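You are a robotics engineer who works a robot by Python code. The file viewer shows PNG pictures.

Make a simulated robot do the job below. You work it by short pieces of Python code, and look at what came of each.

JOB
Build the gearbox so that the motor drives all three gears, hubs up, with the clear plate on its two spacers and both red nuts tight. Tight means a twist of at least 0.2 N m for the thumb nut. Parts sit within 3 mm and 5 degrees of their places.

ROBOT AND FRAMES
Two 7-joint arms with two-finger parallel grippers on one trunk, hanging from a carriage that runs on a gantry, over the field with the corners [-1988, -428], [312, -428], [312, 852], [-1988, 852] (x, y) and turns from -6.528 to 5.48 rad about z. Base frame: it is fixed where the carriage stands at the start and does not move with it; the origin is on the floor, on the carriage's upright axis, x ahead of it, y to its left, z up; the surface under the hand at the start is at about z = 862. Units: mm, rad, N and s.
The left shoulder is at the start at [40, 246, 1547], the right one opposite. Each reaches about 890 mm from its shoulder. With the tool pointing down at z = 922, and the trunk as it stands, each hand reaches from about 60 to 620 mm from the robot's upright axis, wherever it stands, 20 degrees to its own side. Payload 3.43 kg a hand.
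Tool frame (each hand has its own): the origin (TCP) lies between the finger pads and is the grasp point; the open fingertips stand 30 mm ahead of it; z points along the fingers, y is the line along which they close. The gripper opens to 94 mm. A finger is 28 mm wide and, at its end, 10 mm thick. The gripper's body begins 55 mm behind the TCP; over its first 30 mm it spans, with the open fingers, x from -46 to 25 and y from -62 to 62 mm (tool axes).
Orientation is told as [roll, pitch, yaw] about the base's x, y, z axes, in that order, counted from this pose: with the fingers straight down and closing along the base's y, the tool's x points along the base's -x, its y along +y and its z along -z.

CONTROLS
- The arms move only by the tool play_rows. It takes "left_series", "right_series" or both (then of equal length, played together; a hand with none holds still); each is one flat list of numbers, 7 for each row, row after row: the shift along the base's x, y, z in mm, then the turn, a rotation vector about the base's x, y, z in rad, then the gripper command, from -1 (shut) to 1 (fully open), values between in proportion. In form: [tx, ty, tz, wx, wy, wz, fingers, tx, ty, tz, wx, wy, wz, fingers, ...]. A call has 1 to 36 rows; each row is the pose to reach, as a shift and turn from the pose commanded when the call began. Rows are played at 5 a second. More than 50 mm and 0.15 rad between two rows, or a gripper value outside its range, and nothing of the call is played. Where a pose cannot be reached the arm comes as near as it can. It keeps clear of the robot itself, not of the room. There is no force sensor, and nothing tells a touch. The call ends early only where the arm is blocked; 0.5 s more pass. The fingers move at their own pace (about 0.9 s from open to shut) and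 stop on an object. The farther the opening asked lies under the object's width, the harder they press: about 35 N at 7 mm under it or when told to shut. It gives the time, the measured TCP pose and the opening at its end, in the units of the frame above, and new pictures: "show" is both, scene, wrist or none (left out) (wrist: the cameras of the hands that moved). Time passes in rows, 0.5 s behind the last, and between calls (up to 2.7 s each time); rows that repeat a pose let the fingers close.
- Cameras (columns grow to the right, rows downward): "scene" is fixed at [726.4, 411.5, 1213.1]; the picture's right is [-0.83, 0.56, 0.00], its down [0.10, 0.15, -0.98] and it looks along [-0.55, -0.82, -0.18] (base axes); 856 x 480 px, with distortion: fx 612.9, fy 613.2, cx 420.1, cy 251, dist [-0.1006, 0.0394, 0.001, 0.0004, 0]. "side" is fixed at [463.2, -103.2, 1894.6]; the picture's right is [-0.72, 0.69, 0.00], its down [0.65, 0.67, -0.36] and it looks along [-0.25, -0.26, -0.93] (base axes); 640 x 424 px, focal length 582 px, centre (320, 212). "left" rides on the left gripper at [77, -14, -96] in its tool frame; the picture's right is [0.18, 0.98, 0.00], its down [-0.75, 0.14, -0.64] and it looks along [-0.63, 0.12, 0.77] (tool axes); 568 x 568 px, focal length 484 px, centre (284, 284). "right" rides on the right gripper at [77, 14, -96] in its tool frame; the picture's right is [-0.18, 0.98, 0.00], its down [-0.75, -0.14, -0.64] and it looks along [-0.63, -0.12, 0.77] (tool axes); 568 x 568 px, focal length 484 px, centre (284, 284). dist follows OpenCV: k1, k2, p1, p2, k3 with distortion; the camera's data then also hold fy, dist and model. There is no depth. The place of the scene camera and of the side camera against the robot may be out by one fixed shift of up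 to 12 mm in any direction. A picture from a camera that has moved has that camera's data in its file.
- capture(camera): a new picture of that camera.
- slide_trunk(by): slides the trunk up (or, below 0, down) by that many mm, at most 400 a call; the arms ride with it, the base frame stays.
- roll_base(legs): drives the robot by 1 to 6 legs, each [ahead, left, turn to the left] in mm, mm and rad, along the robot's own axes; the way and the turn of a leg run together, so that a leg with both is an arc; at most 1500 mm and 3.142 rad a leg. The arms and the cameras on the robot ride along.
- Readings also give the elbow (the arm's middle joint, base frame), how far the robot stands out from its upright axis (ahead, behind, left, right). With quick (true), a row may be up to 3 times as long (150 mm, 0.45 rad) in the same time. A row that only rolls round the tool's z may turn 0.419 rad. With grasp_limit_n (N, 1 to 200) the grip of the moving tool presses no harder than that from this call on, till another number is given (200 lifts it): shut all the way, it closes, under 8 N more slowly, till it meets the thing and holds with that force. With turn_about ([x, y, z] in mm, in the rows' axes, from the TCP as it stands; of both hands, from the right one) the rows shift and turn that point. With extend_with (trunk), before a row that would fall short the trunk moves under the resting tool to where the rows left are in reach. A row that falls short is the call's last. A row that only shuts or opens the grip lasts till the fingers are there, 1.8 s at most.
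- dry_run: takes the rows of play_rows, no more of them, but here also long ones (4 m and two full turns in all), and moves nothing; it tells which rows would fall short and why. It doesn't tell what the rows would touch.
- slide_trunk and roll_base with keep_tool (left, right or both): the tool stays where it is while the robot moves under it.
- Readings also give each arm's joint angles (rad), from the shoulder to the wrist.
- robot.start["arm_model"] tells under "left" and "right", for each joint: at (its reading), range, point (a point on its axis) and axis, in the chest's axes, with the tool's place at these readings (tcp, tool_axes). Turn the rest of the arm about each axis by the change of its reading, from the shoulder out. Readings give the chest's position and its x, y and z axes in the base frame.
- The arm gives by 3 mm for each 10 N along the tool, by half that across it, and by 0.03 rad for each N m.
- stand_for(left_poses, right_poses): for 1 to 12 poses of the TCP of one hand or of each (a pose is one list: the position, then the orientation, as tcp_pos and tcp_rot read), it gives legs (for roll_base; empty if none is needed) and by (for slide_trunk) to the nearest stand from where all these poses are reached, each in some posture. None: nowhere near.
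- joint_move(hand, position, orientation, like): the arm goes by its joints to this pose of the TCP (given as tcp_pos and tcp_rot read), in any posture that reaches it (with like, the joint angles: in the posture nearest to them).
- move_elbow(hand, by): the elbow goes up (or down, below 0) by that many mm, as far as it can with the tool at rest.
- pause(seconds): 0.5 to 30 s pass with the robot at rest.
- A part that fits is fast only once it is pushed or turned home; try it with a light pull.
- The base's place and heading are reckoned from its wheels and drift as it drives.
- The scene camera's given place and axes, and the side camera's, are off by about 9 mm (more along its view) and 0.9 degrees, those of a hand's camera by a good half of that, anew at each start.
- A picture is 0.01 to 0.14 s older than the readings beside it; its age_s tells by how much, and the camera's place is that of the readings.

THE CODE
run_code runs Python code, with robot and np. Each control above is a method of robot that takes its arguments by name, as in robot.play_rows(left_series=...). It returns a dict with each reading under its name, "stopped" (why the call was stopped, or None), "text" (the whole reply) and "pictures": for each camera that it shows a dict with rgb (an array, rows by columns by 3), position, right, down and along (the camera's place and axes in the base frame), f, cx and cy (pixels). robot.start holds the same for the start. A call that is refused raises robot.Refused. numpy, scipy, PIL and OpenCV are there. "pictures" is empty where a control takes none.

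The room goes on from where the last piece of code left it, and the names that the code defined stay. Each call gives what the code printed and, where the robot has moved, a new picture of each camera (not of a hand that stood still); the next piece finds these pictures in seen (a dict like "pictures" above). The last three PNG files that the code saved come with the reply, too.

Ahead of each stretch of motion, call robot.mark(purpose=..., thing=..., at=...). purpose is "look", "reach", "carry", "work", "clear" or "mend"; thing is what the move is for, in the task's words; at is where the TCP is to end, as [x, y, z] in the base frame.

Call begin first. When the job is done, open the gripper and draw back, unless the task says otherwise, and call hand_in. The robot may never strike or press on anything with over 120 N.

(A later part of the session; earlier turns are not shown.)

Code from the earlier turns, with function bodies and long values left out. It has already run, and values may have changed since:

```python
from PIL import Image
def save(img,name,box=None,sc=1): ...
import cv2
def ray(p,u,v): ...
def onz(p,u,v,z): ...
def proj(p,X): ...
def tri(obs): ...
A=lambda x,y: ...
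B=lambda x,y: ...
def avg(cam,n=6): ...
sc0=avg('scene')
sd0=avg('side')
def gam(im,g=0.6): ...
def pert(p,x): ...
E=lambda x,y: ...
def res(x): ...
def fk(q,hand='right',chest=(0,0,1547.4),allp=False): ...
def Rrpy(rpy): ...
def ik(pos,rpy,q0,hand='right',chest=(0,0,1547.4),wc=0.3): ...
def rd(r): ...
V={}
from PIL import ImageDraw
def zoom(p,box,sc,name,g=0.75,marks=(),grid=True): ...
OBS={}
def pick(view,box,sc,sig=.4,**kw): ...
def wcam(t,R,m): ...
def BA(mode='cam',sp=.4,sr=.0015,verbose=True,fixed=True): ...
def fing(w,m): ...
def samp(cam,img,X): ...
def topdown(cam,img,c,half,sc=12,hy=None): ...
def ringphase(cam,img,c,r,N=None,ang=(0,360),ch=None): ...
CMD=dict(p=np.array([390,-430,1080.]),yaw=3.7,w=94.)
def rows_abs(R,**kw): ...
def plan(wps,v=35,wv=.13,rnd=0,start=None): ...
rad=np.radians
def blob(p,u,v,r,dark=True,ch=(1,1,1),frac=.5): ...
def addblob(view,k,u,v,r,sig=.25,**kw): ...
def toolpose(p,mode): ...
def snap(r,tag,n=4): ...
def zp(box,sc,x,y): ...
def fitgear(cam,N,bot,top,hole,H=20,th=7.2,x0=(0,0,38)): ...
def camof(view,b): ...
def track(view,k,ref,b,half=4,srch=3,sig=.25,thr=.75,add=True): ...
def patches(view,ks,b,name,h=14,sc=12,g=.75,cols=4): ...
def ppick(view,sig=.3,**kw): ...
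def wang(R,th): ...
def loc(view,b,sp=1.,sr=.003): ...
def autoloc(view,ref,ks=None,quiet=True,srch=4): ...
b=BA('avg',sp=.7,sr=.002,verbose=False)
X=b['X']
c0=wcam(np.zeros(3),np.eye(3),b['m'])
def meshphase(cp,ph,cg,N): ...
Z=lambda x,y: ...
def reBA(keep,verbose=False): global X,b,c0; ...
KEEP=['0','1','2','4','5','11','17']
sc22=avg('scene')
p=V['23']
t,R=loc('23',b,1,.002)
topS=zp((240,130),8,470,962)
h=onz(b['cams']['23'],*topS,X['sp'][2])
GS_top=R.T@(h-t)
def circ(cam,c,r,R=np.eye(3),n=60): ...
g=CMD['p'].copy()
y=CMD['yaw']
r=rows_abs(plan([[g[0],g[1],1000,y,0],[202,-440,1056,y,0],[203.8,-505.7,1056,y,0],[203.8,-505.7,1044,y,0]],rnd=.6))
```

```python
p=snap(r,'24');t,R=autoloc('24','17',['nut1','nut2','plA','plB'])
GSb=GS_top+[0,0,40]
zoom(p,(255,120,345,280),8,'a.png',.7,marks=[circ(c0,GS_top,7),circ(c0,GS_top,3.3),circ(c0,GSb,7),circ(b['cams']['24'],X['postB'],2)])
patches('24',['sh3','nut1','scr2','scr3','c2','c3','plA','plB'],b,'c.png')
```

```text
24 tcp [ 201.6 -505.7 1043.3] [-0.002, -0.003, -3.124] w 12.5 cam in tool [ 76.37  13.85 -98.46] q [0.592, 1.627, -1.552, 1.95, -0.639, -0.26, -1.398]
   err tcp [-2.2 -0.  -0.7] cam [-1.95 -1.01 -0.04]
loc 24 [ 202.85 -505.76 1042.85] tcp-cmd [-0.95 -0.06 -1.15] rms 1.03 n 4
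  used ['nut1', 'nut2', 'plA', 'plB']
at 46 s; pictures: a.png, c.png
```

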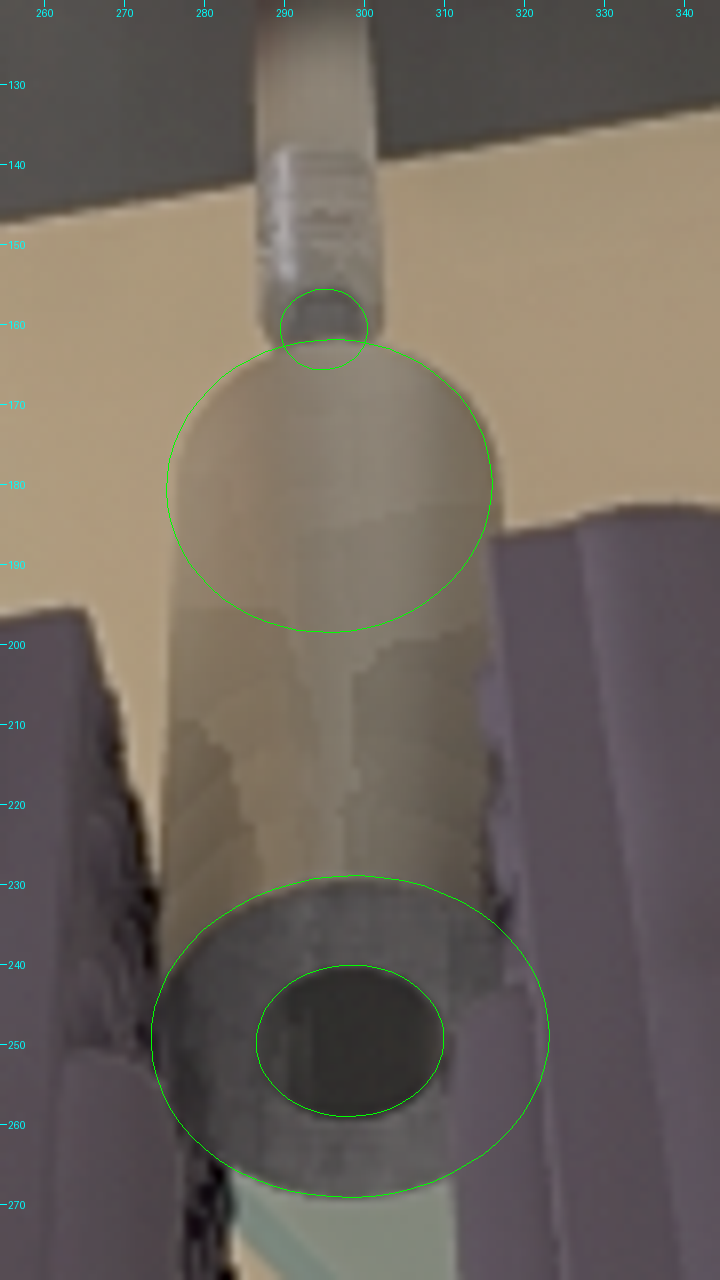

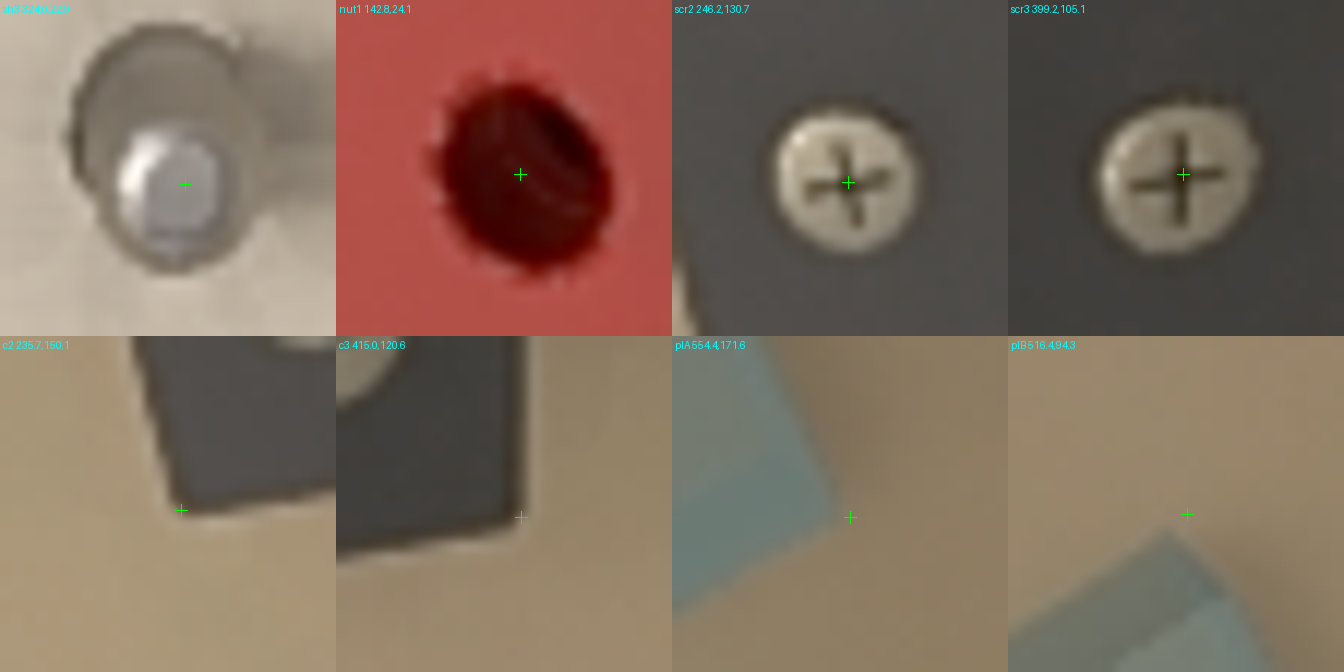

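```python
ppick('24',scr2=(849,185),scr3=(1181,180),sh3=(177,190));ppick('24',sig=.6,c2=(178,519),c3=(522,527),plA=(843,519),plB=(1170,526))
OBS['24']['postB']=(*zp((255,120),8,326,330),.5)
KEEP.append('24');reBA(KEEP)
GSb=GS_top+[0,.33,40]
t,R=b['tp']['24'];gb=t+R@GSb;d=X['postB']-gb;print(gb,X['postB'],d)
c=CMD['p']+[d[0],d[1],d[2]+2.5];y=CMD['yaw']
r=rows_abs([[*(c+[0,0,5]),y,0],[*c,y,0]])
p=snap(r,'25');t,R=autoloc('25','24',['scr2','scr3','nut1','nut2','sh3']);gb=t+R@GSb;d=X['postB']-gb;print(gb,d)
if np.abs(d[:2]).max()<1.5:
    c=CMD['p']+[d[0],d[1],0]
    r=rows_abs([[*(c-[0,0,k]),y,0] for k in(.5,2.5,5.5,9.5)])
    p=snap(r,'26');t,R=autoloc('26','25');print('bottom',t+R@GSb,blob(p,*topS,16),blob(V['24'],*topS,16))
    zoom(p,(255,120,345,280),8,'a.png',.7,marks=[circ(c0,GS_top,7),circ(c0,GS_top,3.3),circ(c0,GSb,7)])
```

```text
avg cost 36.2 mount [ 4.31 -2.86  5.14] [ 0.06 -0.52  0.11] -0.0005 +- [0.4  0.33 0.54] [0.08 0.09 0.15]
[ 203.22 -506.21  984.21] [ 203.32 -505.85  969.35] [  0.1    0.36 -14.87]
t 46.9 cmd [ 203.9  -505.34 1031.63] 181.1 err [ 0.4  -1.06  0.17] [-0.002, -0.003, -0.002] w 12.5 stopped None q [0.581, 1.595, -1.559, 1.916, -0.62, -0.262, -1.403]
25 tcp [ 204.3 -506.4 1031.8] [-0.002, -0.003, -3.124] w 12.5 cam in tool [ 76.8   12.36 -96.66] q [0.581, 1.595, -1.559, 1.916, -0.62, -0.262, -1.403]
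   err tcp [ 0.4  -1.06  0.17] cam [ 1.19 -0.72 -1.1 ]
loc 25 [ 203.73 -506.05 1031.69] tcp-cmd [-0.17 -0.71  0.06] rms 0.24 n 5
  used ['scr2', 'scr3', 'nut1', 'nut2', 'sh3']
[ 204.51 -506.18  972.47] [-1.19  0.33 -3.13]
t 48.2 cmd [ 202.71 -505.01 1022.13] 181.1 err [-0.71 -0.99  0.67] [-0.002, -0.001, -0.002] w 12.5 stopped None q [0.569, 1.576, -1.567, 1.895, -0.599, -0.265, -1.41]
26 tcp [ 202.  -506.  1022.8] [-0.002, -0.001, -3.124] w 12.5 cam in tool [ 75.89  12.75 -96.8 ] q [0.569, 1.576, -1.567, 1.895, -0.599, -0.265, -1.41]
   err tcp [-0.71 -0.99  0.67] cam [-1.25 -0.83 -0.09]
loc 26 [ 202.06 -505.84 1022.55] tcp-cmd [-0.64 -0.83  0.41] rms 0.38 n 5
  used ['scr2', 'scr3', 'nut1', 'nut2', 'sh3']
bottom [ 202.81 -505.99  963.33] (np.float64(297.53), np.float64(250.03), np.float64(21.67)) (np.float64(298.19), np.float64(249.96), np.float64(21.22))
at 48 s; pictures: scene, right, side, a.png
```

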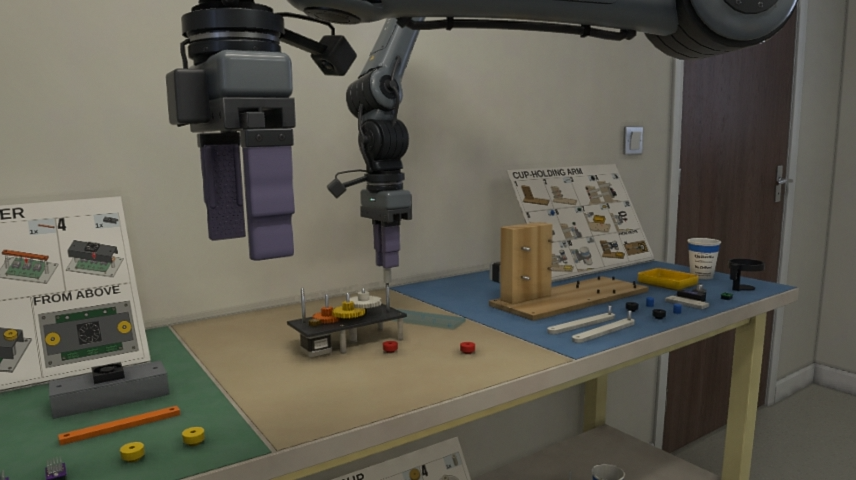

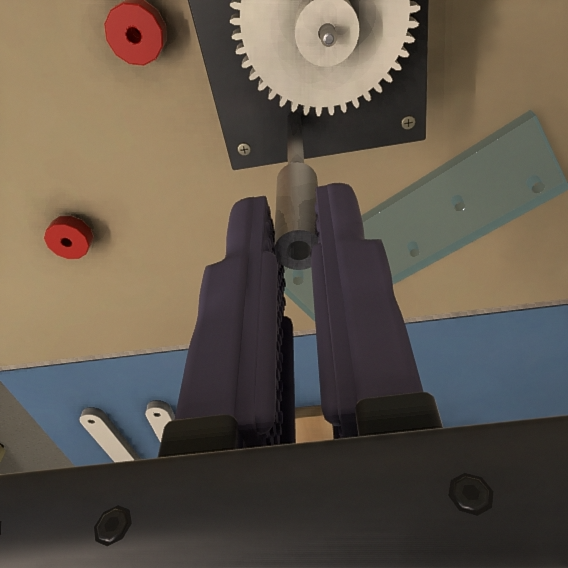

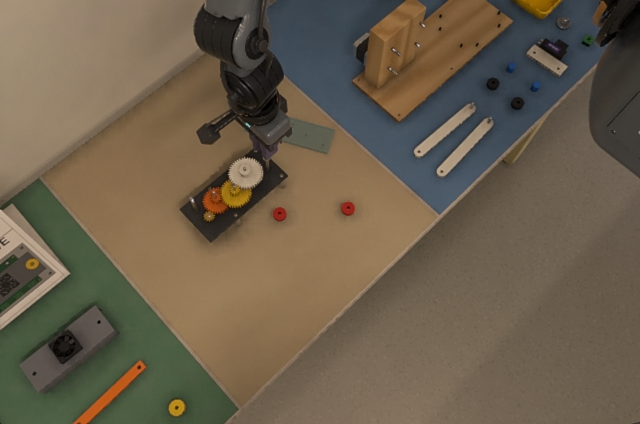

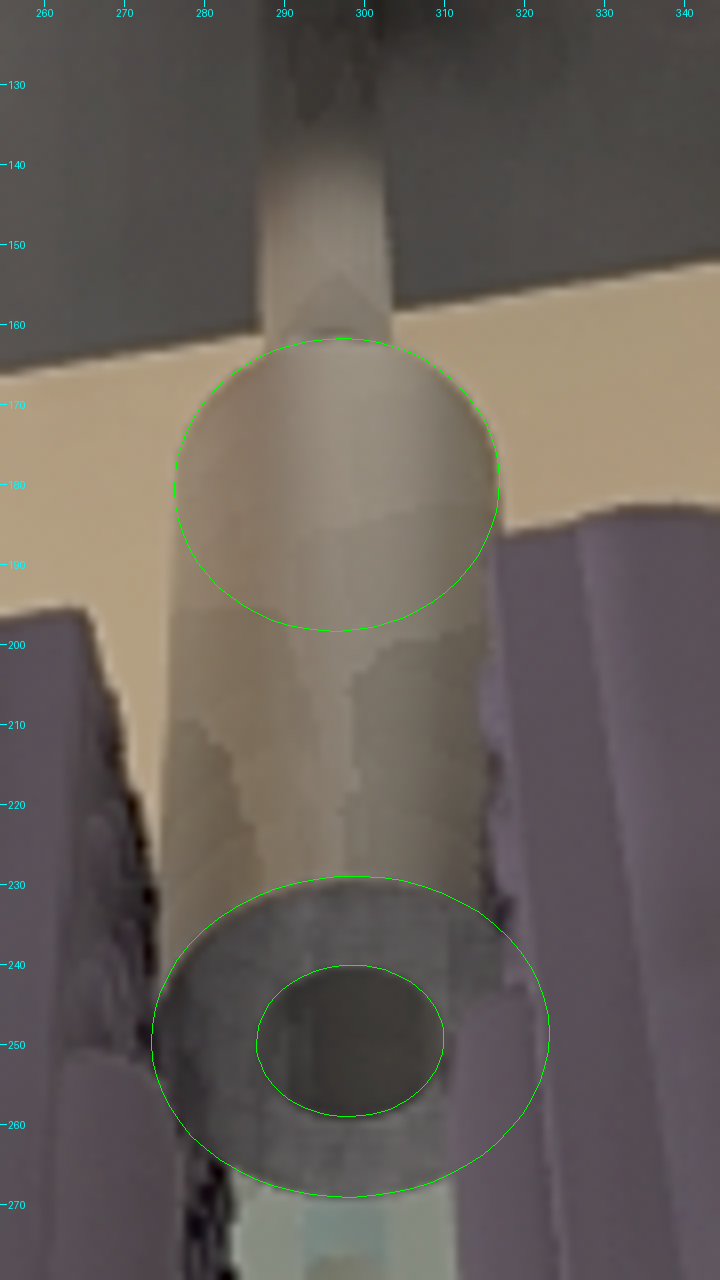

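```python
c=CMD['p']+[.4,.1,0];y=CMD['yaw']
r=rows_abs([[*(c-[0,0,k]),y,0] for k in(5,14,25)])
p=snap(r,'27');t,R=autoloc('27','26');gb=t+R@GSb;print('bottom',gb)
if gb[2]<940:
    dz=gb[2]-910.1;c=CMD['p']+[*(X['postB']-gb)[:2]*.7,0]
    r=rows_abs([[*(c-[0,0,dz*k]),y,0] for k in(.3,.65,.9,1)])
    p=snap(r,'28');t,R=autoloc('28','27');print('bottom',t+R@GSb)
zoom(p,(200,90,400,370),4,'a.png',.7,marks=[circ(c0,GS_top,7),circ(c0,GSb,7)])
```

```text
t 49.2 cmd [ 203.11 -504.91  997.13] 181.1 err [-1.31  1.31  0.27] [0.001, 0.001, -0.001] w 12.5 stopped None q [0.539, 1.515, -1.585, 1.827, -0.548, -0.271, -1.428]
27 tcp [ 201.8 -503.6  997.4] [0.001, 0.001, -3.123] w 12.5 cam in tool [ 76.04  14.61 -97.81] q [0.539, 1.515, -1.585, 1.827, -0.548, -0.271, -1.428]
   err tcp [-1.31  1.31  0.27] cam [-1.47 -0.4   0.36]
loc 27 [ 202.04 -505.54  997.75] tcp-cmd [-1.07 -0.63  0.62] rms 0.40 n 5
  used ['scr2', 'scr3', 'nut1', 'nut2', 'sh3']
bottom [ 202.94 -505.76  938.53]
t 50.4 cmd [ 203.37 -504.97  968.7 ] 181.1 err [-0.57  0.67 -0.2 ] [0.0, -0.005, -0.002] w 12.5 stopped None q [0.513, 1.442, -1.597, 1.738, -0.51, -0.26, -1.442]
28 tcp [ 202.8 -504.3  968.5] [0.0, -0.005, -3.124] w 12.5 cam in tool [ 76.37  14.65 -97.58] q [0.513, 1.442, -1.597, 1.738, -0.51, -0.26, -1.442]
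   err tcp [-0.57  0.67 -0.2 ] cam [-0.24 -0.84 -0.43]
loc 28 [ 202.53 -505.34  969.04] tcp-cmd [-0.84 -0.37  0.35] rms 0.47 n 4
  used ['scr3', 'nut1', 'nut2', 'sh3']
bottom [ 203.36 -505.58  909.83]
at 50 s; pictures: scene, right, side, a.png
```

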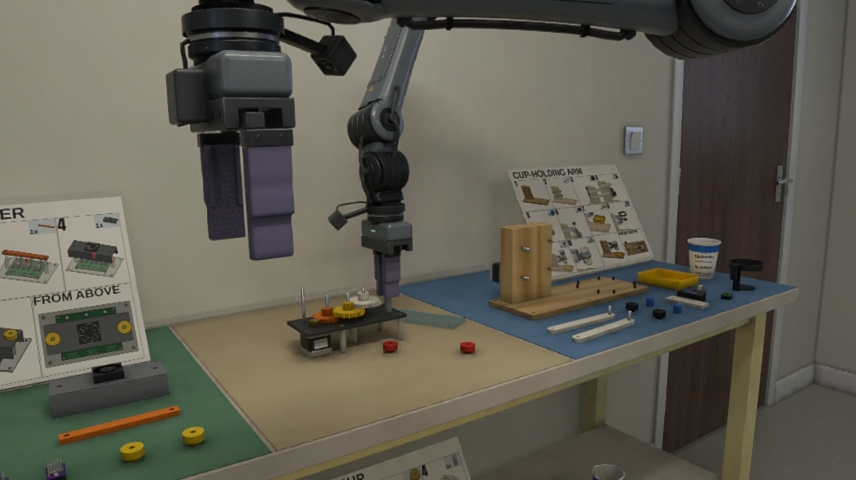

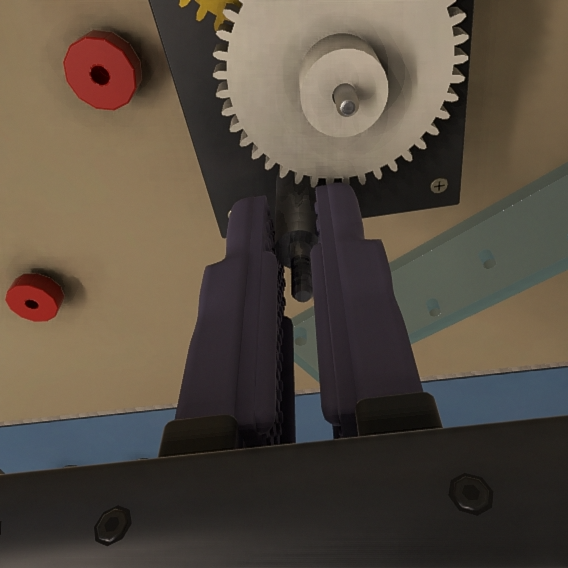

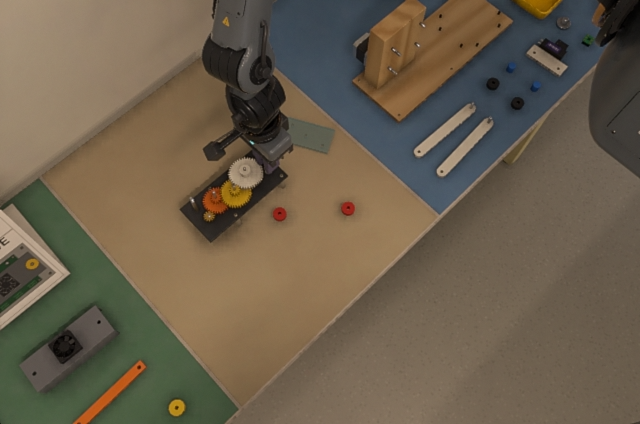

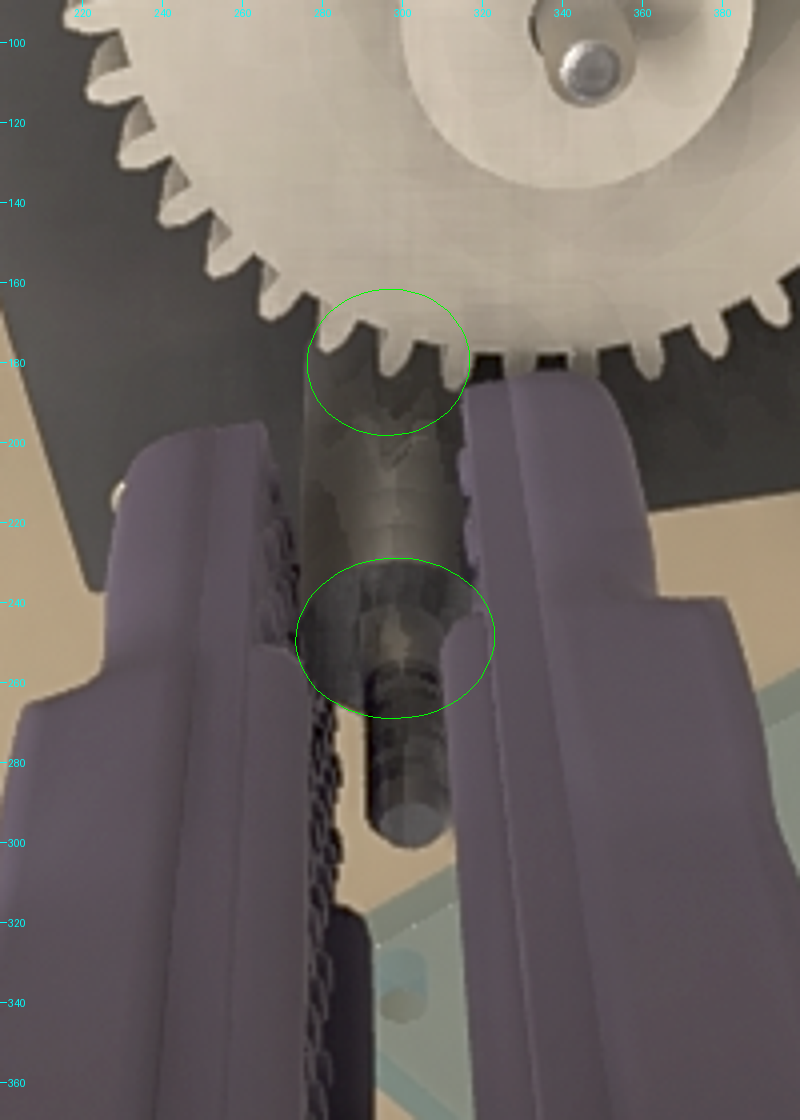

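```python
print(X['plA'],X['plB'])
def td_grid(view,c,half,hy,sc,marks=(),g=.8):
    im=Image.fromarray(gam(topdown(b['cams'][view],V[view]['rgb'] if view in V else {'sc':sc0,'sd':sd0}[view]['rgb'],c,half,sc,hy),g));d=ImageDraw.Draw(im)
    f=lambda P:((P[0]-c[0]+half)*sc,(c[1]+hy-P[1])*sc)
    for x in range(int((c[0]-half)//20+1)*20,int(c[0]+half),20): u=f((x,0))[0];d.line([u,0,u,6],fill=(0,255,255));d.text((u-8,7),str(x),fill=(0,255,255))
    for y_ in range(int((c[1]-hy)//20+1)*20,int(c[1]+hy),20): v=f((0,y_))[1];d.line([0,v,6,v],fill=(0,255,255));d.text((8,v-5),str(y_),fill=(0,255,255))
    for m in marks: d.line([f(q) for q in m],fill=(0,255,0))
    return np.array(im)
save(np.hstack([td_grid(v,[102,-562,868],78,102,5) for v in('24','1')]),'a.png')
cs=b['cams']['sc']
for n,q in dict(obj=(586,492),legFM=(505,580),legFR=(964,474),legBR=(802,399)).items(): print(n,onz(cs,*zp((280,280),8,*q),861.7))
print(X['scr1'],X['scr2'],X['scr3'])
```

```text
[ 121.03 -651.88  869.58] [ 168.81 -625.81  862.01]
obj [ 266.64 -525.13  861.7 ]
legFM [ 306.88 -483.96  861.7 ]
legFR [ 192.31 -485.49  861.7 ]
legBR [ 194.44 -555.11  861.7 ]
[ 306.72 -481.72  910.46] [ 193.54 -481.71  910.44] [ 193.57 -553.89  910.44]
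at 50 s; pictures: a.png
```

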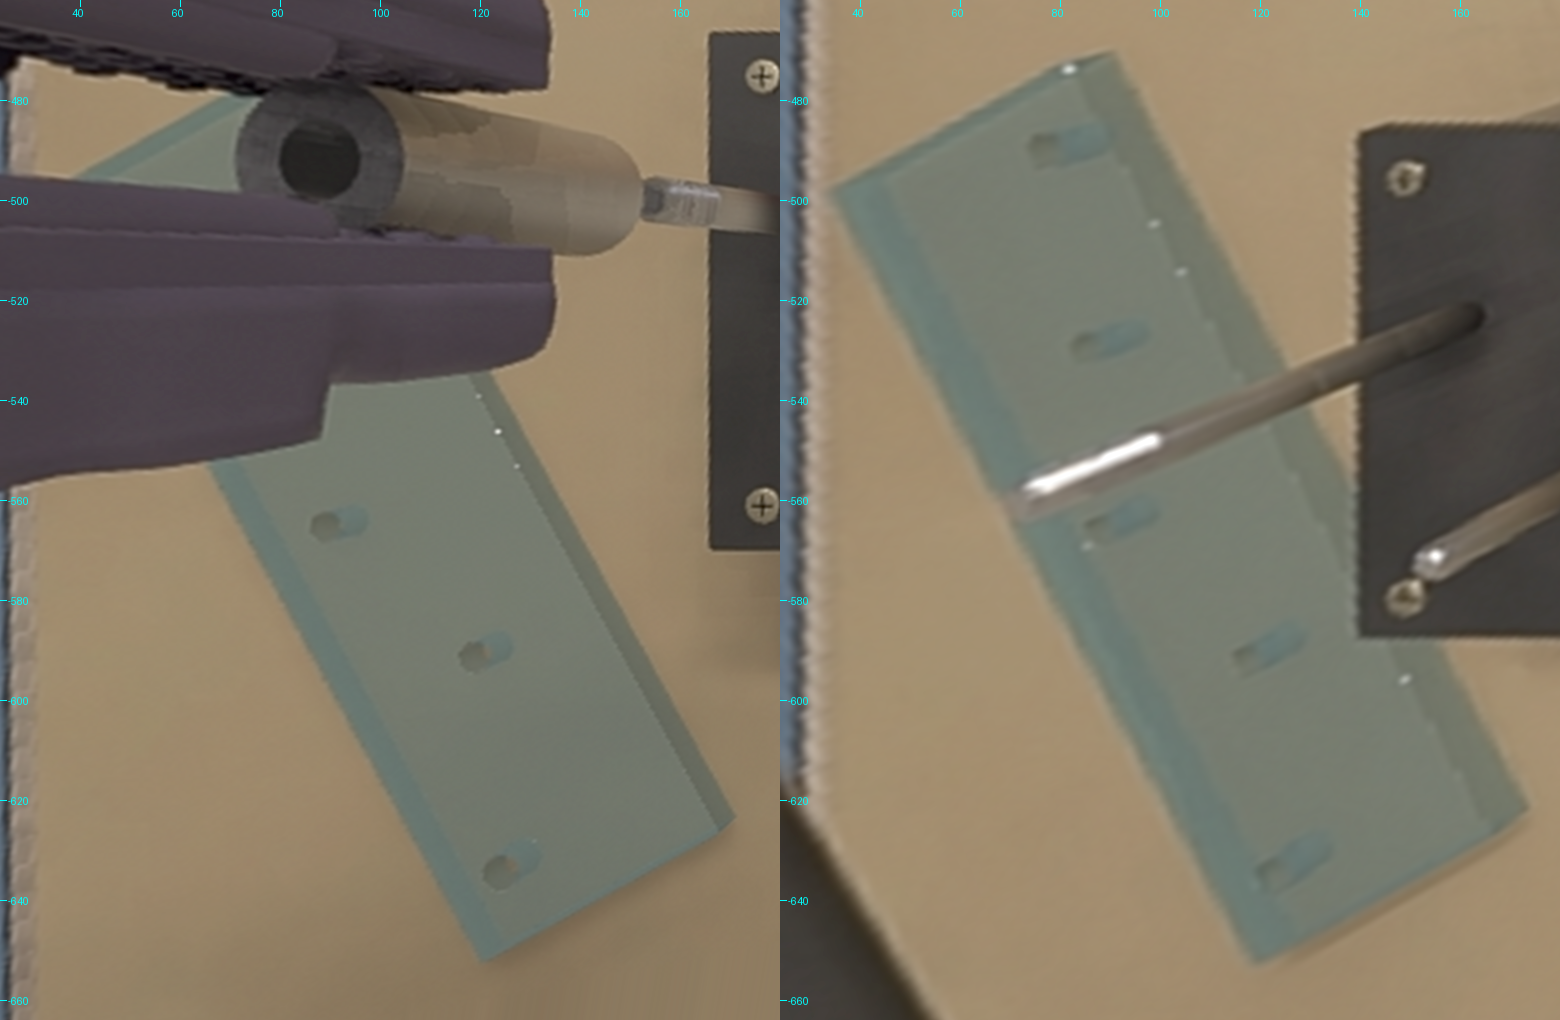

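```python
sd1=avg('side')
save(gam(topdown(b['cams']['sd'],sd1['rgb'],[330,-780,861.7],200,3,110),.7),'a.png')
zoom(sd0,(160,50,240,130),10,'b.png')
cd=b['cams']['sd']
zoom(sc22,(140,260,420,345),5,'c.png',.7,marks=[proj(cs,np.array([[x,yy,861.7] for x in(0,250,520)])) for yy in(-820,-860,-900)])
```

```text
at 50 s; pictures: a.png, b.png, c.png
```

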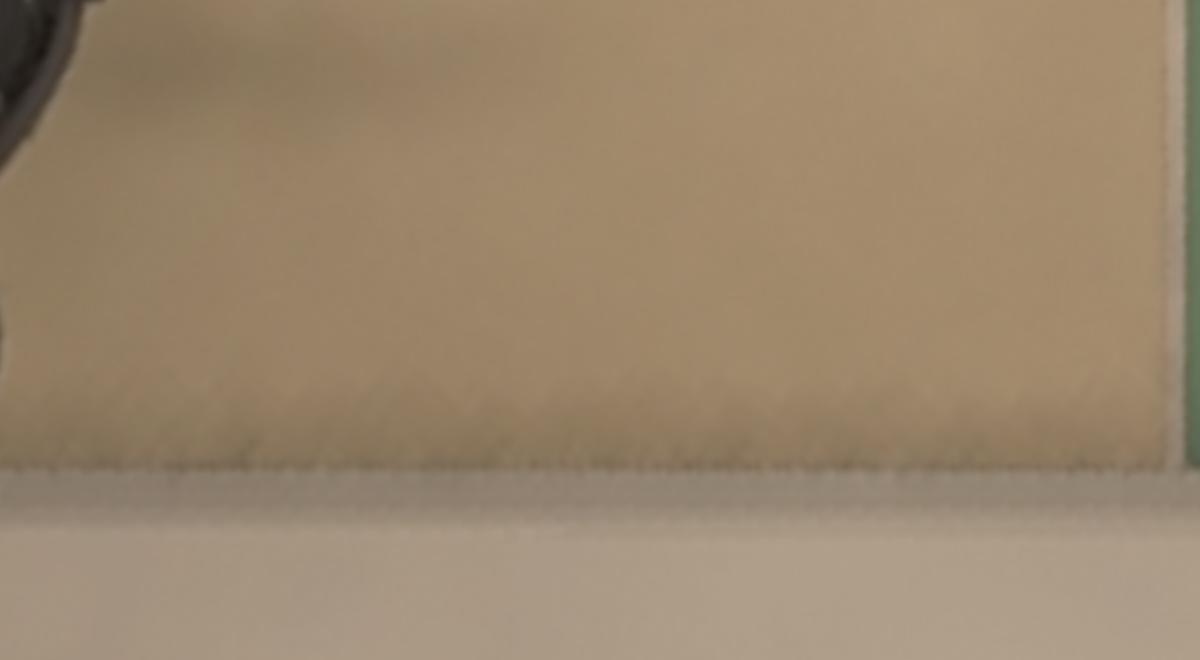

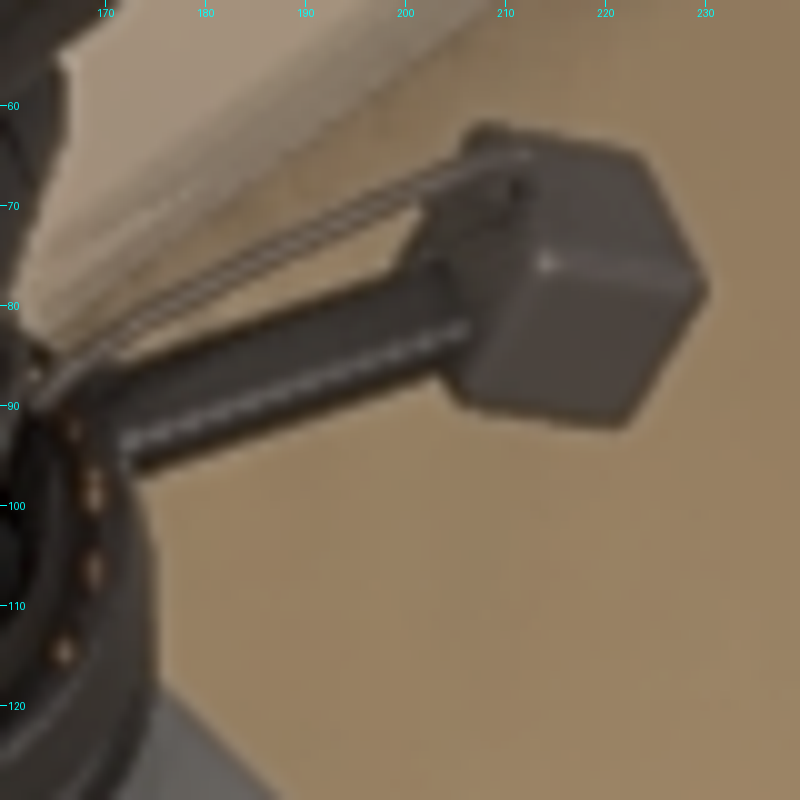

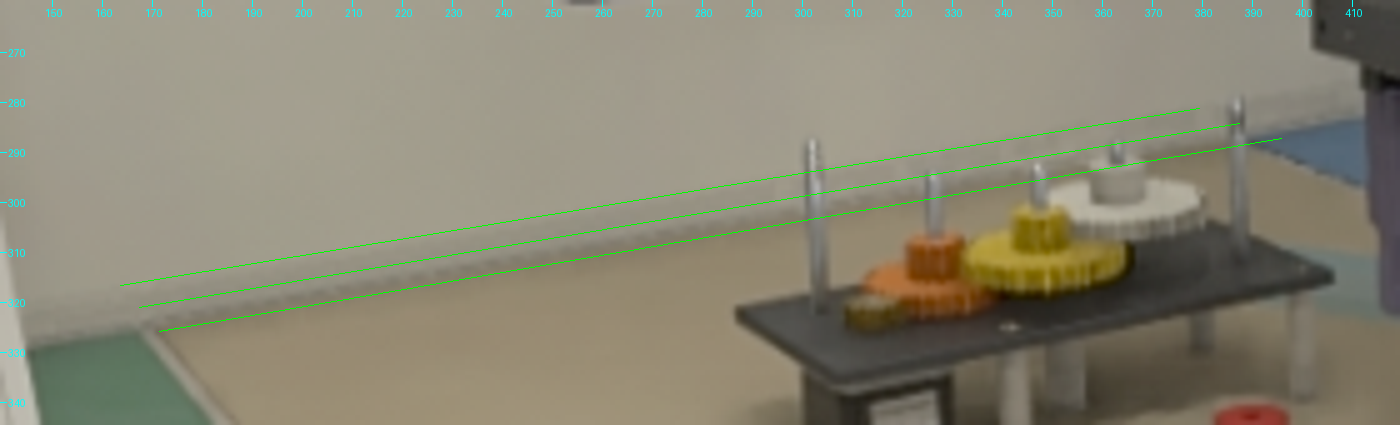

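```python
LEGS=np.array([[306.8,-481.7],[193.6,-481.7],[193.6,-553.9],[306.8,-553.8]])
def rect(p,yaw,a0,a1,b0,b1):
    u=np.array([np.cos(yaw),np.sin(yaw)]);v=np.array([-u[1],u[0]]);return np.array([p[:2]+u*a+v*c for a,c in[(a0,b0),(a1,b0),(a1,b1),(a0,b1)]])
def drect(P,q): return -cv2.pointPolygonTest(P.astype(np.float32),(float(q[0]),float(q[1])),True)
def dpoly(P,Q): return min(min(drect(P,q) for q in Q),min(drect(Q,q) for q in P))
BASE=np.array([[184.5,-474.3],[373,-474.6],[373,-561.4],[184.5,-561.1]])
MOT=np.array([[323,-489],[365,-489],[365,-531],[323,-531.]])
def check(path,front=136):
    for w in path:
        w=np.array(w);P=rect(w,w[3],front-176,front,-27,27);F=rect(w,w[3],-14,14,-43,43);C=rect(w,w[3],-120,-60,-8,30)
        print(w[:3],round(np.degrees(w[3])),'legs %.0f'%(min(drect(P,l) for l in LEGS)-5.3),'sp2 %.0f'%(drect(P,[267,-522])-7),'nut %.0f'%(drect(P,X['nut1'])-12.5),'motor %.0f'%dpoly(P,MOT),'fing-base %.0f'%dpoly(F,BASE),'cam y %.0f'%C[:,1].min())
PC=np.array([102.5,-561.7]);PY=rad(118.66);PG=PC-48*np.array([np.cos(PY),np.sin(PY)]);print(PG)
wp=[[PG[0]+25,PG[1]-45,894.5,rad(122),0],[255,-686,894.5,rad(131),0],[315,-682,894.5,rad(121),0],[288,-678,894.5,rad(101),0],[264,-674,894.5,rad(90),0]]
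path=plan(wp,v=25,wv=.1,rnd=.6,start=[*PG,894.5,PY,0]);check(path)
for w in [path[0],path[8],path[-1],[264,-594,894,rad(90)],[352,-536,1040,rad(90)],[270,-452,920,rad(90)],[230,-521,1000,0],[139,-358,895,0]]:
    q,e=ik(np.array(w[:3]),[0,0,w[3]],[.5,1.4,-1.5,1.6,-.6,-.2,1.7-w[3]],chest=(0,0,1457));print(np.round(w[:4]),q,round(e,1),fk(q,chest=(0,0,1457),allp=True)[2][3].round())
```

```text
[ 125.52 -603.82]
[ 131.38 -614.36  894.5 ] 119 legs 52 sp2 130 nut 141 motor 181 fing-base 30 cam y -734
[ 143.09 -635.45  894.5 ] 121 legs 53 sp2 131 nut 145 motor 181 fing-base 42 cam y -754
[ 159.31 -651.21  894.5 ] 123 legs 49 sp2 126 nut 143 motor 176 fing-base 55 cam y -768
[ 181.55 -659.86  894.5 ] 125 legs 38 sp2 115 nut 135 motor 163 fing-base 63 cam y -776
[ 204.28 -667.95  894.5 ] 127 legs 27 sp2 103 nut 128 motor 150 fing-base 70 cam y -782
[ 227.   -676.04  894.5 ] 129 legs 18 sp2 93 nut 125 motor 138 fing-base 77 cam y -789
[ 249.83 -683.33  894.5 ] 130 legs 8 sp2 83 nut 123 motor 127 fing-base 84 cam y -794
[ 273.48 -684.77  894.5 ] 128 legs 11 sp2 61 nut 112 motor 107 fing-base 86 cam y -798
[ 297.55 -683.16  894.5 ] 124 legs 24 sp2 33 nut 103 motor 79 fing-base 86 cam y -799
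[ 310.76 -681.73  894.5 ] 119 legs 27 sp2 21 nut 101 motor 58 fing-base 87 cam y -801
[ 305.49 -680.59  894.5 ] 114 legs 20 sp2 18 nut 99 motor 50 fing-base 89 cam y -802
[ 298.02 -679.49  894.5 ] 108 legs 16 sp2 16 nut 98 motor 44 fing-base 91 cam y -803
[ 290.33 -678.33  894.5 ] 103 legs 12 sp2 15 nut 96 motor 38 fing-base 94 cam y -802
[ 280.08 -676.68  894.5 ] 97 legs 10 sp2 12 nut 92 motor 34 fing-base 96 cam y -800
[ 268.02 -674.67  894.5 ] 92 legs 10 sp2 10 nut 88 motor 33 fing-base 98 cam y -796
[ 264.  -674.   894.5] 90 legs 10 sp2 9 nut 86 motor 33 fing-base 99 cam y -794
[ 131. -614.  894.    2.] [-0.02  1.59 -1.26  1.6  -0.29 -0.01 -0.51] 0.0 [  49. -586. 1434.]
[ 298. -683.  894.    2.] [ 0.51  1.25 -1.22  0.96 -0.84  0.13 -0.9 ] 0.0 [ 115. -559. 1345.]
[ 264. -674.  894.    2.] [ 0.32  1.34 -1.11  1.12 -0.77  0.1  -0.24] 0.0 [  87. -569. 1361.]
[ 264. -594.  894.    2.] [ 0.24  1.39 -1.07  1.43 -0.73 -0.07 -0.05] 0.0 [  76. -574. 1374.]
[ 352. -536. 1040.    2.] [ 0.78  1.46 -1.19  1.7  -1.18 -0.13  0.2 ] 0.0 [  94. -580. 1419.]
[ 270. -452.  920.    2.] [ 0.31  1.36 -1.1   1.83 -0.84 -0.37  0.26] 0.0 [  83. -572. 1369.]
[ 230 -521 1000    0] [ 0.13  1.72 -0.99  1.98 -0.72 -0.17  1.82] 0.0 [  54. -585. 1482.]
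[ 139 -358  895    0] [ 0.01  1.35 -1.19  2.1  -0.51 -0.69  1.82] 0.0 [  52. -571. 1356.]
at 50 s; pictures: none, as the robot has not moved
```

```python
c=CMD['p'].copy();y=CMD['yaw']
robot.mark(purpose='clear',thing='spacer',at=[c[0],c[1],1012])
r=rows_abs([[*c,y,24]])
robot.mark(purpose='reach',thing='clear plate',at=[*PG,893])
r=rows_abs(plan([[c[0],c[1],1016,y,28],[190,-525,1020,rad(168),40],[*PG,1018,PY,76]],rnd=.5,wv=.14))
r=robot.slide_trunk(by=-90);print(r['text']);CMD['p']=CMD['p']+[0,0,-90]
```

```text
t 51.4 cmd [ 203.37 -504.97  968.7 ] 181.1 err [ 1.53  0.47 -0.8 ] [0.0, -0.005, -0.002] w 23.2 stopped None q [0.513, 1.44, -1.595, 1.74, -0.511, -0.262, -1.44]
t 54.2 cmd [ 125.52 -603.82 1018.  ] 118.7 err [ 0.48 -2.18  1.3 ] [0.0, -0.002, -0.001] w 78.5 stopped None q [0.506, 1.702, -1.73, 1.733, -0.351, -0.035, -0.508]
clock: 55.9
left_tcp_pos: [596.5, -30.4, 1080.8]
left_tcp_rot: [0.0, -0.002, -0.001]
left_gripper_width: 94.0
left_joint angles: [0.719, -0.318, -0.363, 0.974, 0.082, -1.749, 0.396]
left_elbow: [273.4, 130.7, 1237.8]
right_tcp_pos: [125.1, -604.3, 930.3]
right_tcp_rot: [0.001, -0.004, 2.073]
right_gripper_width: 75.7
right_joint angles: [0.548, 1.695, -1.768, 1.724, -0.353, -0.037, -0.511]
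right_elbow: [27.6, -587.0, 1465.7]
trunk travel left (down, up): [-610.0, 171.0]
robot x, y, heading: [2.3, -1.4, 0.003]
stands out: [646.0, 94.0, 318.0, 705.0]
chest position: [0.6, -0.7, 1457.3]
chest axes: [[1.0, 0.0, 0.0001], [0.0, 1.0, -0.0001], [-0.0001, 0.0001, 1.0]]
at 56 s; pictures: scene, right, left, side
```

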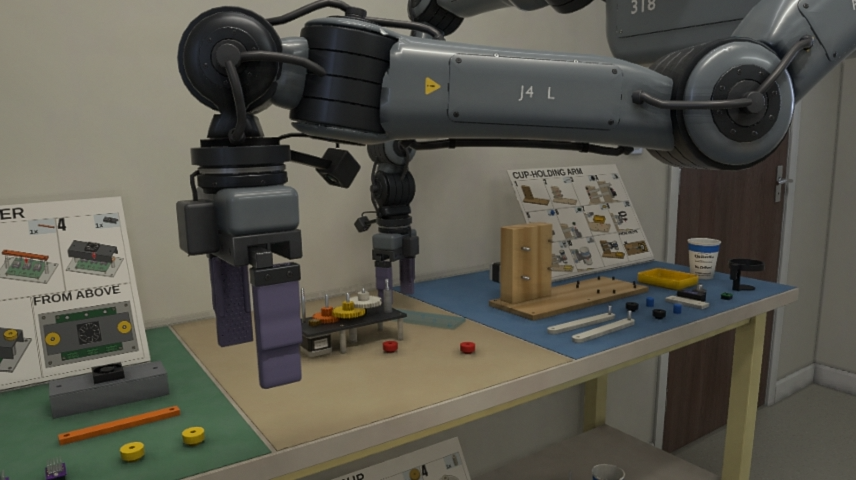

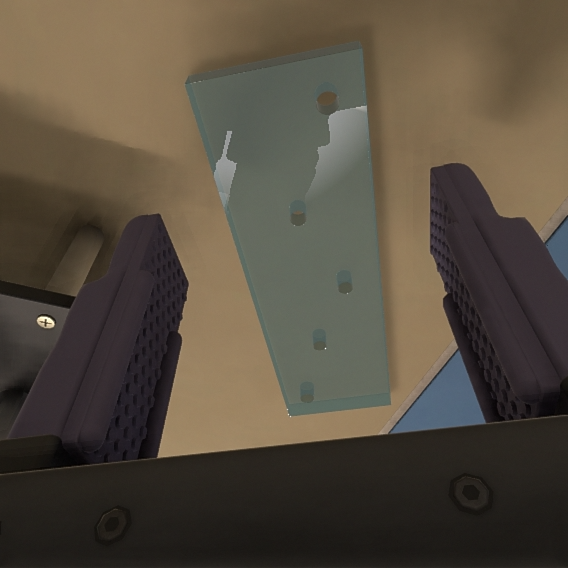

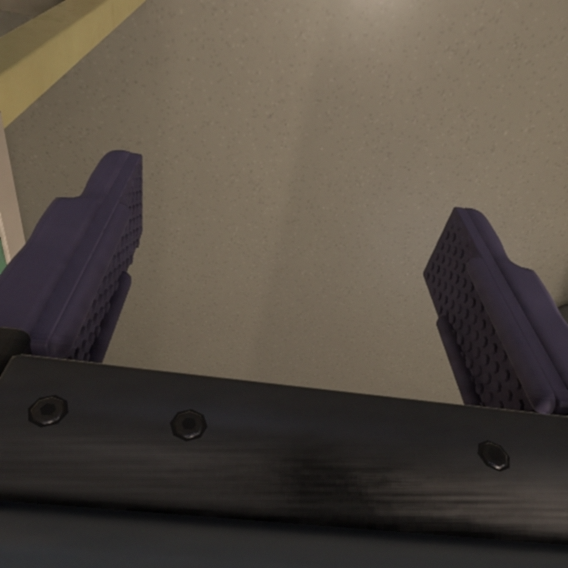

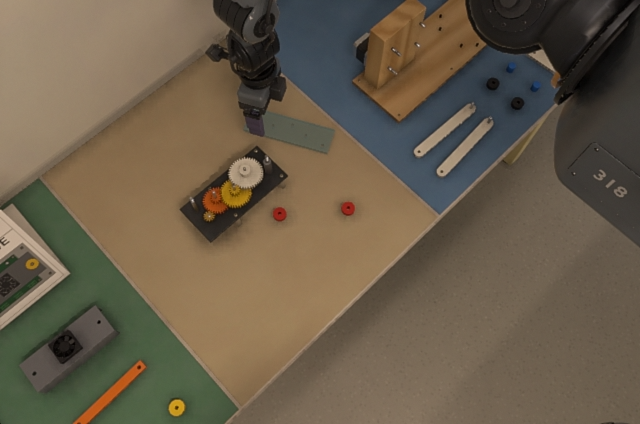

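```python
p=snap(r,'29')
zoom(p,(175,30,385,130),7,'a.png',.8);zoom(p,(270,190,400,425),6,'b.png',.8)
```

```text
29 tcp [ 125.1 -604.3  930.3] [0.001, -0.004, 2.073] w 75.7 cam in tool [ 76.04  14.23 -97.49] q [0.548, 1.695, -1.768, 1.724, -0.353, -0.037, -0.511]
   err tcp [-0.42 -0.48  2.3 ] cam [-0.05 -0.75  1.97]
at 56 s; pictures: a.png, b.png
```

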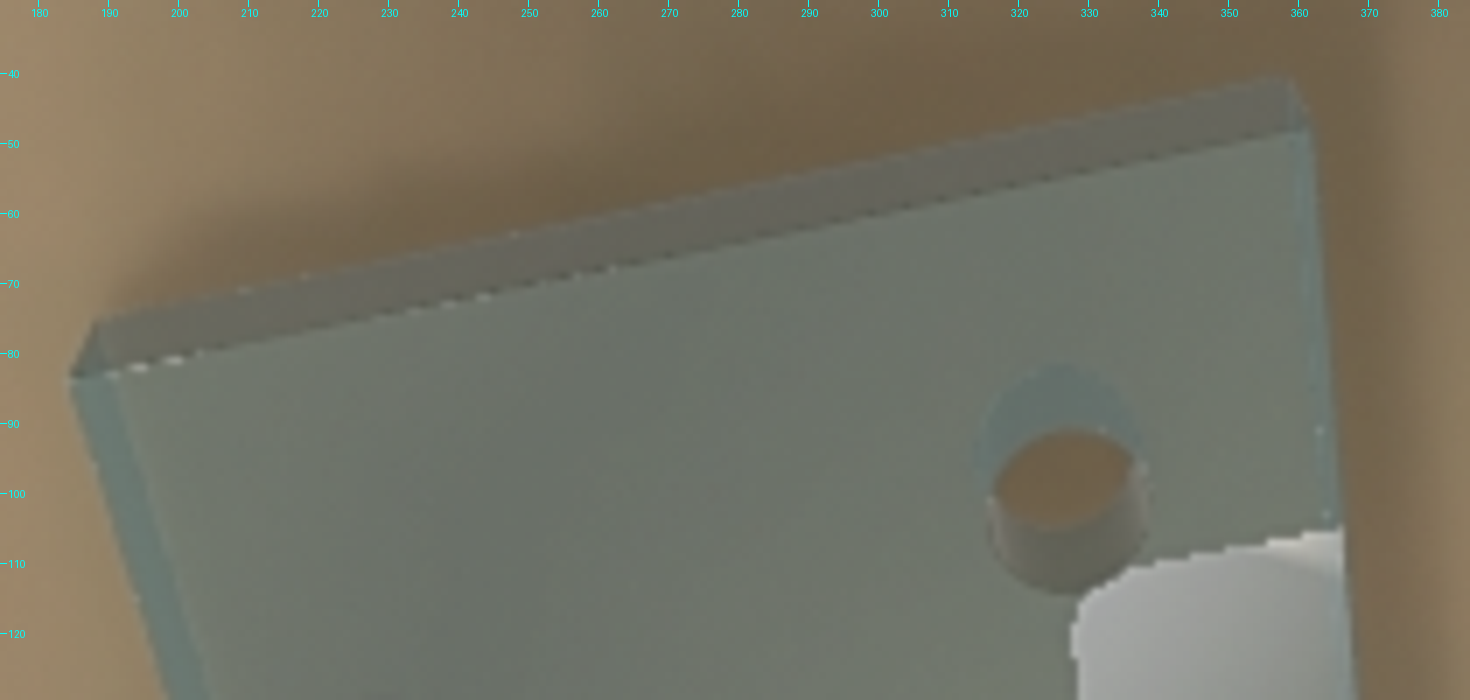

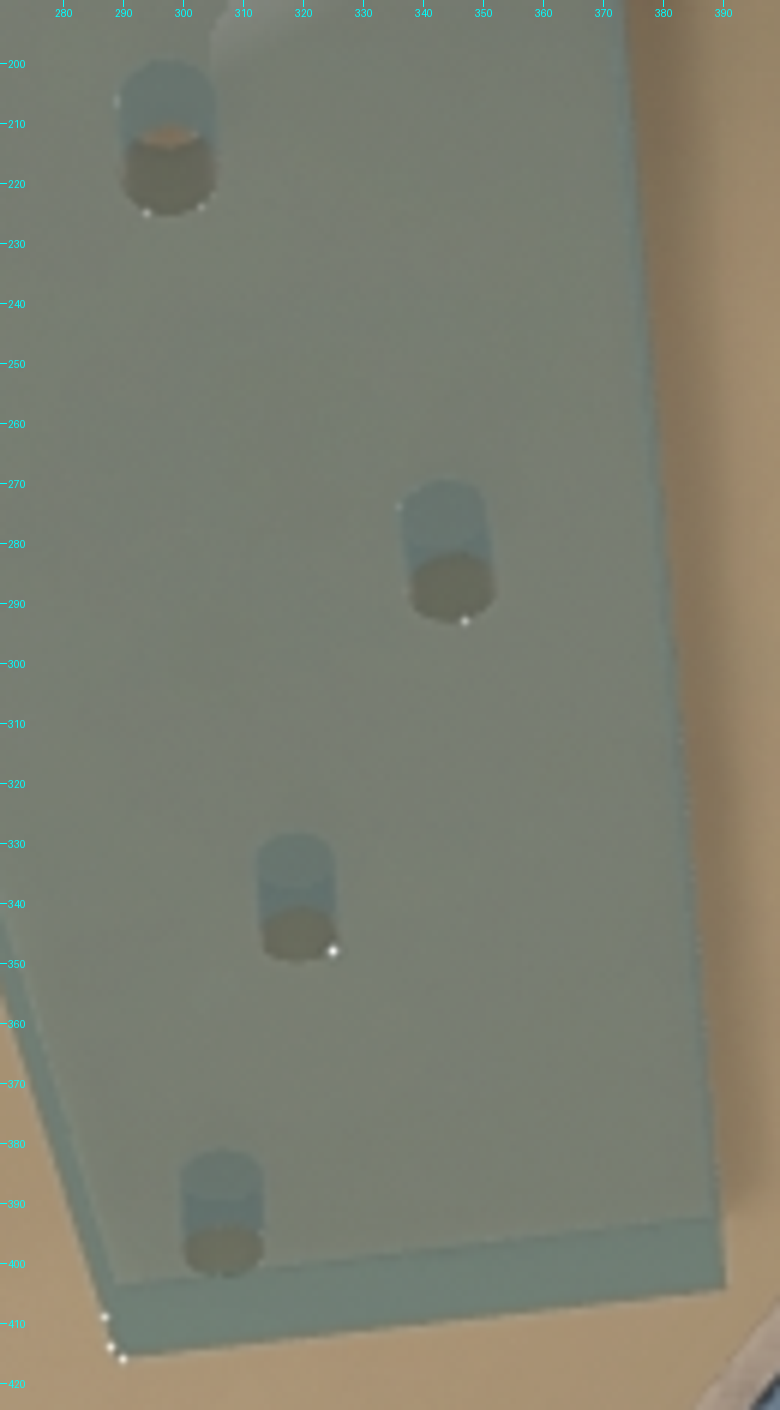

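```python
pick('29',(175,30),7,sig=.5,plB=(97,320),plA=(1313,127))
pick('29',(0,0),1,sig=1,scr3=(45.5,322));track('29','scr3','24',b,half=3.5,srch=4,thr=.6)
t,R=loc('29',b,1,.002);cam=b['cams']['29']
Za=lambda x,y:zp((175,30),7,x,y);Zb=lambda x,y:zp((270,190),6,x,y)
# plate points: name -> (top pixel, bottom pixel)
PP=dict(h1=(Za(1068,512),Za(1058,447)),h2=(Zb(170,171),Zb(167,103)),h3=(Zb(453,587),Zb(444,515)),h4=(Zb(299,934),Zb(296,860)),h5=(Zb(224,1251),Zb(222,1176)),
 k1=(Za(67,380),Za(97,320)),k2=(Za(1313,127),Za(1292,74)),k3=(Zb(727,1289),Zb(712,1217)),k4=(Zb(114,1358),Zb(114,1287)))
zt=861.7
for th in(7.5,8):
    print(th,[np.round((onz(cam,*a,zt+th)-onz(cam,*c_,zt))[:2],2).tolist() for a,c_ in PP.values()])
PW={k:(onz(cam,*a,zt+8)+onz(cam,*c_,zt))[:2]/2 for k,(a,c_) in PP.items()};print(PW)
H=np.array([PW['h%d'%i] for i in range(1,6)]);S=np.array([X[k][:2] for k in('postB','sh3','sh2','sh1','postA')])
def rig(H,S,scale=False):
    h=H-H.mean(0);s_=S-S.mean(0);z=((h[:,0]-1j*h[:,1])*(s_[:,0]+1j*s_[:,1])).sum()/(h**2).sum();a=np.angle(z)
    Rm=np.array([[np.cos(a),-np.sin(a)],[np.sin(a),np.cos(a)]])*(abs(z) if scale else 1);return a,abs(z),lambda P:(P-H.mean(0))@Rm.T+S.mean(0)
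a,k,f=rig(H,S,True);print(np.degrees(a),k,f(H)-S);K=f(np.array([PW['k%d'%i] for i in range(1,5)]));print(K)
ctr=np.mean([PW['k%d'%i] for i in range(1,5)],0);ax=(PW['k3']+PW['k4']-PW['k1']-PW['k2']);ay=np.arctan2(ax[1],ax[0]);print(ctr,np.degrees(ay),ctr-48*np.array([np.cos(ay),np.sin(ay)])-t[:2])
```

```text
29 scr3 [ 45.43 321.64] ncc 0.74 shift [-0.1  1.3] 
loc 29 [ 125.49 -605.22  929.86] tcp-cmd [-0.03 -1.4   1.86] rms 1.71 n 3
7.5 [[-0.04, 0.25], [-0.09, 0.22], [-0.01, 0.26], [0.06, 0.38], [-0.1, 0.6], [0.15, 0.23], [-0.05, 0.17], [-0.16, 0.16], [0.03, 0.12]]
8 [[0.06, 0.09], [0.02, -0.08], [0.21, -0.13], [0.28, -0.13], [0.15, -0.04], [0.1, 0.04], [0.07, 0.07], [0.24, -0.45], [0.27, -0.58]]
{'h1': array([ 125.06, -633.99]), 'h2': array([ 119.92, -591.17]), 'h3': array([  90.28, -565.24]), 'h4': array([  87.84, -528.96]), 'h5': array([  79.82, -489.46]), 'k1': array([ 168.3 , -625.93]), 'k2': array([ 121.19, -651.9 ]), 'k3': array([  36.31, -497.54]), 'k4': array([  83.78, -471.35])}
-118.86483527656205 1.0001049504098751 [[ 0.28  0.05]
 [-0.18  0.01]
 [-0.27 -0.07]
 [-0.08 -0.02]
 [ 0.25  0.03]]
[[ 189.78 -547.57]
 [ 189.78 -493.77]
 [ 365.96 -493.94]
 [ 365.98 -548.17]]
[ 102.39 -561.68] 118.73835647011629 [-0.02  1.45]
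at 56 s; pictures: none, as the robot has not moved
```

```python
PLm=dict(H=f(H),K=K)
g=CMD['p']+[0,1.2,-36.8];y=rad(118.74)
robot.mark(purpose='reach',thing='clear plate',at=g.tolist())
r=rows_abs([[g[0],g[1],g[2]+24,y,72],[g[0],g[1],g[2]+8,y,68],[g[0],g[1],g[2]+1.5,y,66],[*g,y,64],[*g,y,0]])
p=snap(r,'30');save(gam(p['rgb'],.8),'a.png',None,2)
```

```text
t 58.1 cmd [ 125.52 -602.62  891.2 ] 118.7 err [ 0.18 -1.28  1.1 ] [0.001, -0.004, 0.001] w 53.2 stopped None q [0.511, 1.588, -1.796, 1.621, -0.288, -0.031, -0.494]
30 tcp [ 125.7 -603.9  892.3] [0.001, -0.004, 2.073] w 53.2 cam in tool [ 74.95  15.8  -97.18] q [0.511, 1.588, -1.796, 1.621, -0.288, -0.031, -0.494]
   err tcp [ 0.18 -1.28  1.1 ] cam [-1.5  -1.37  0.49]
at 58 s; pictures: scene, right, side, a.png
```

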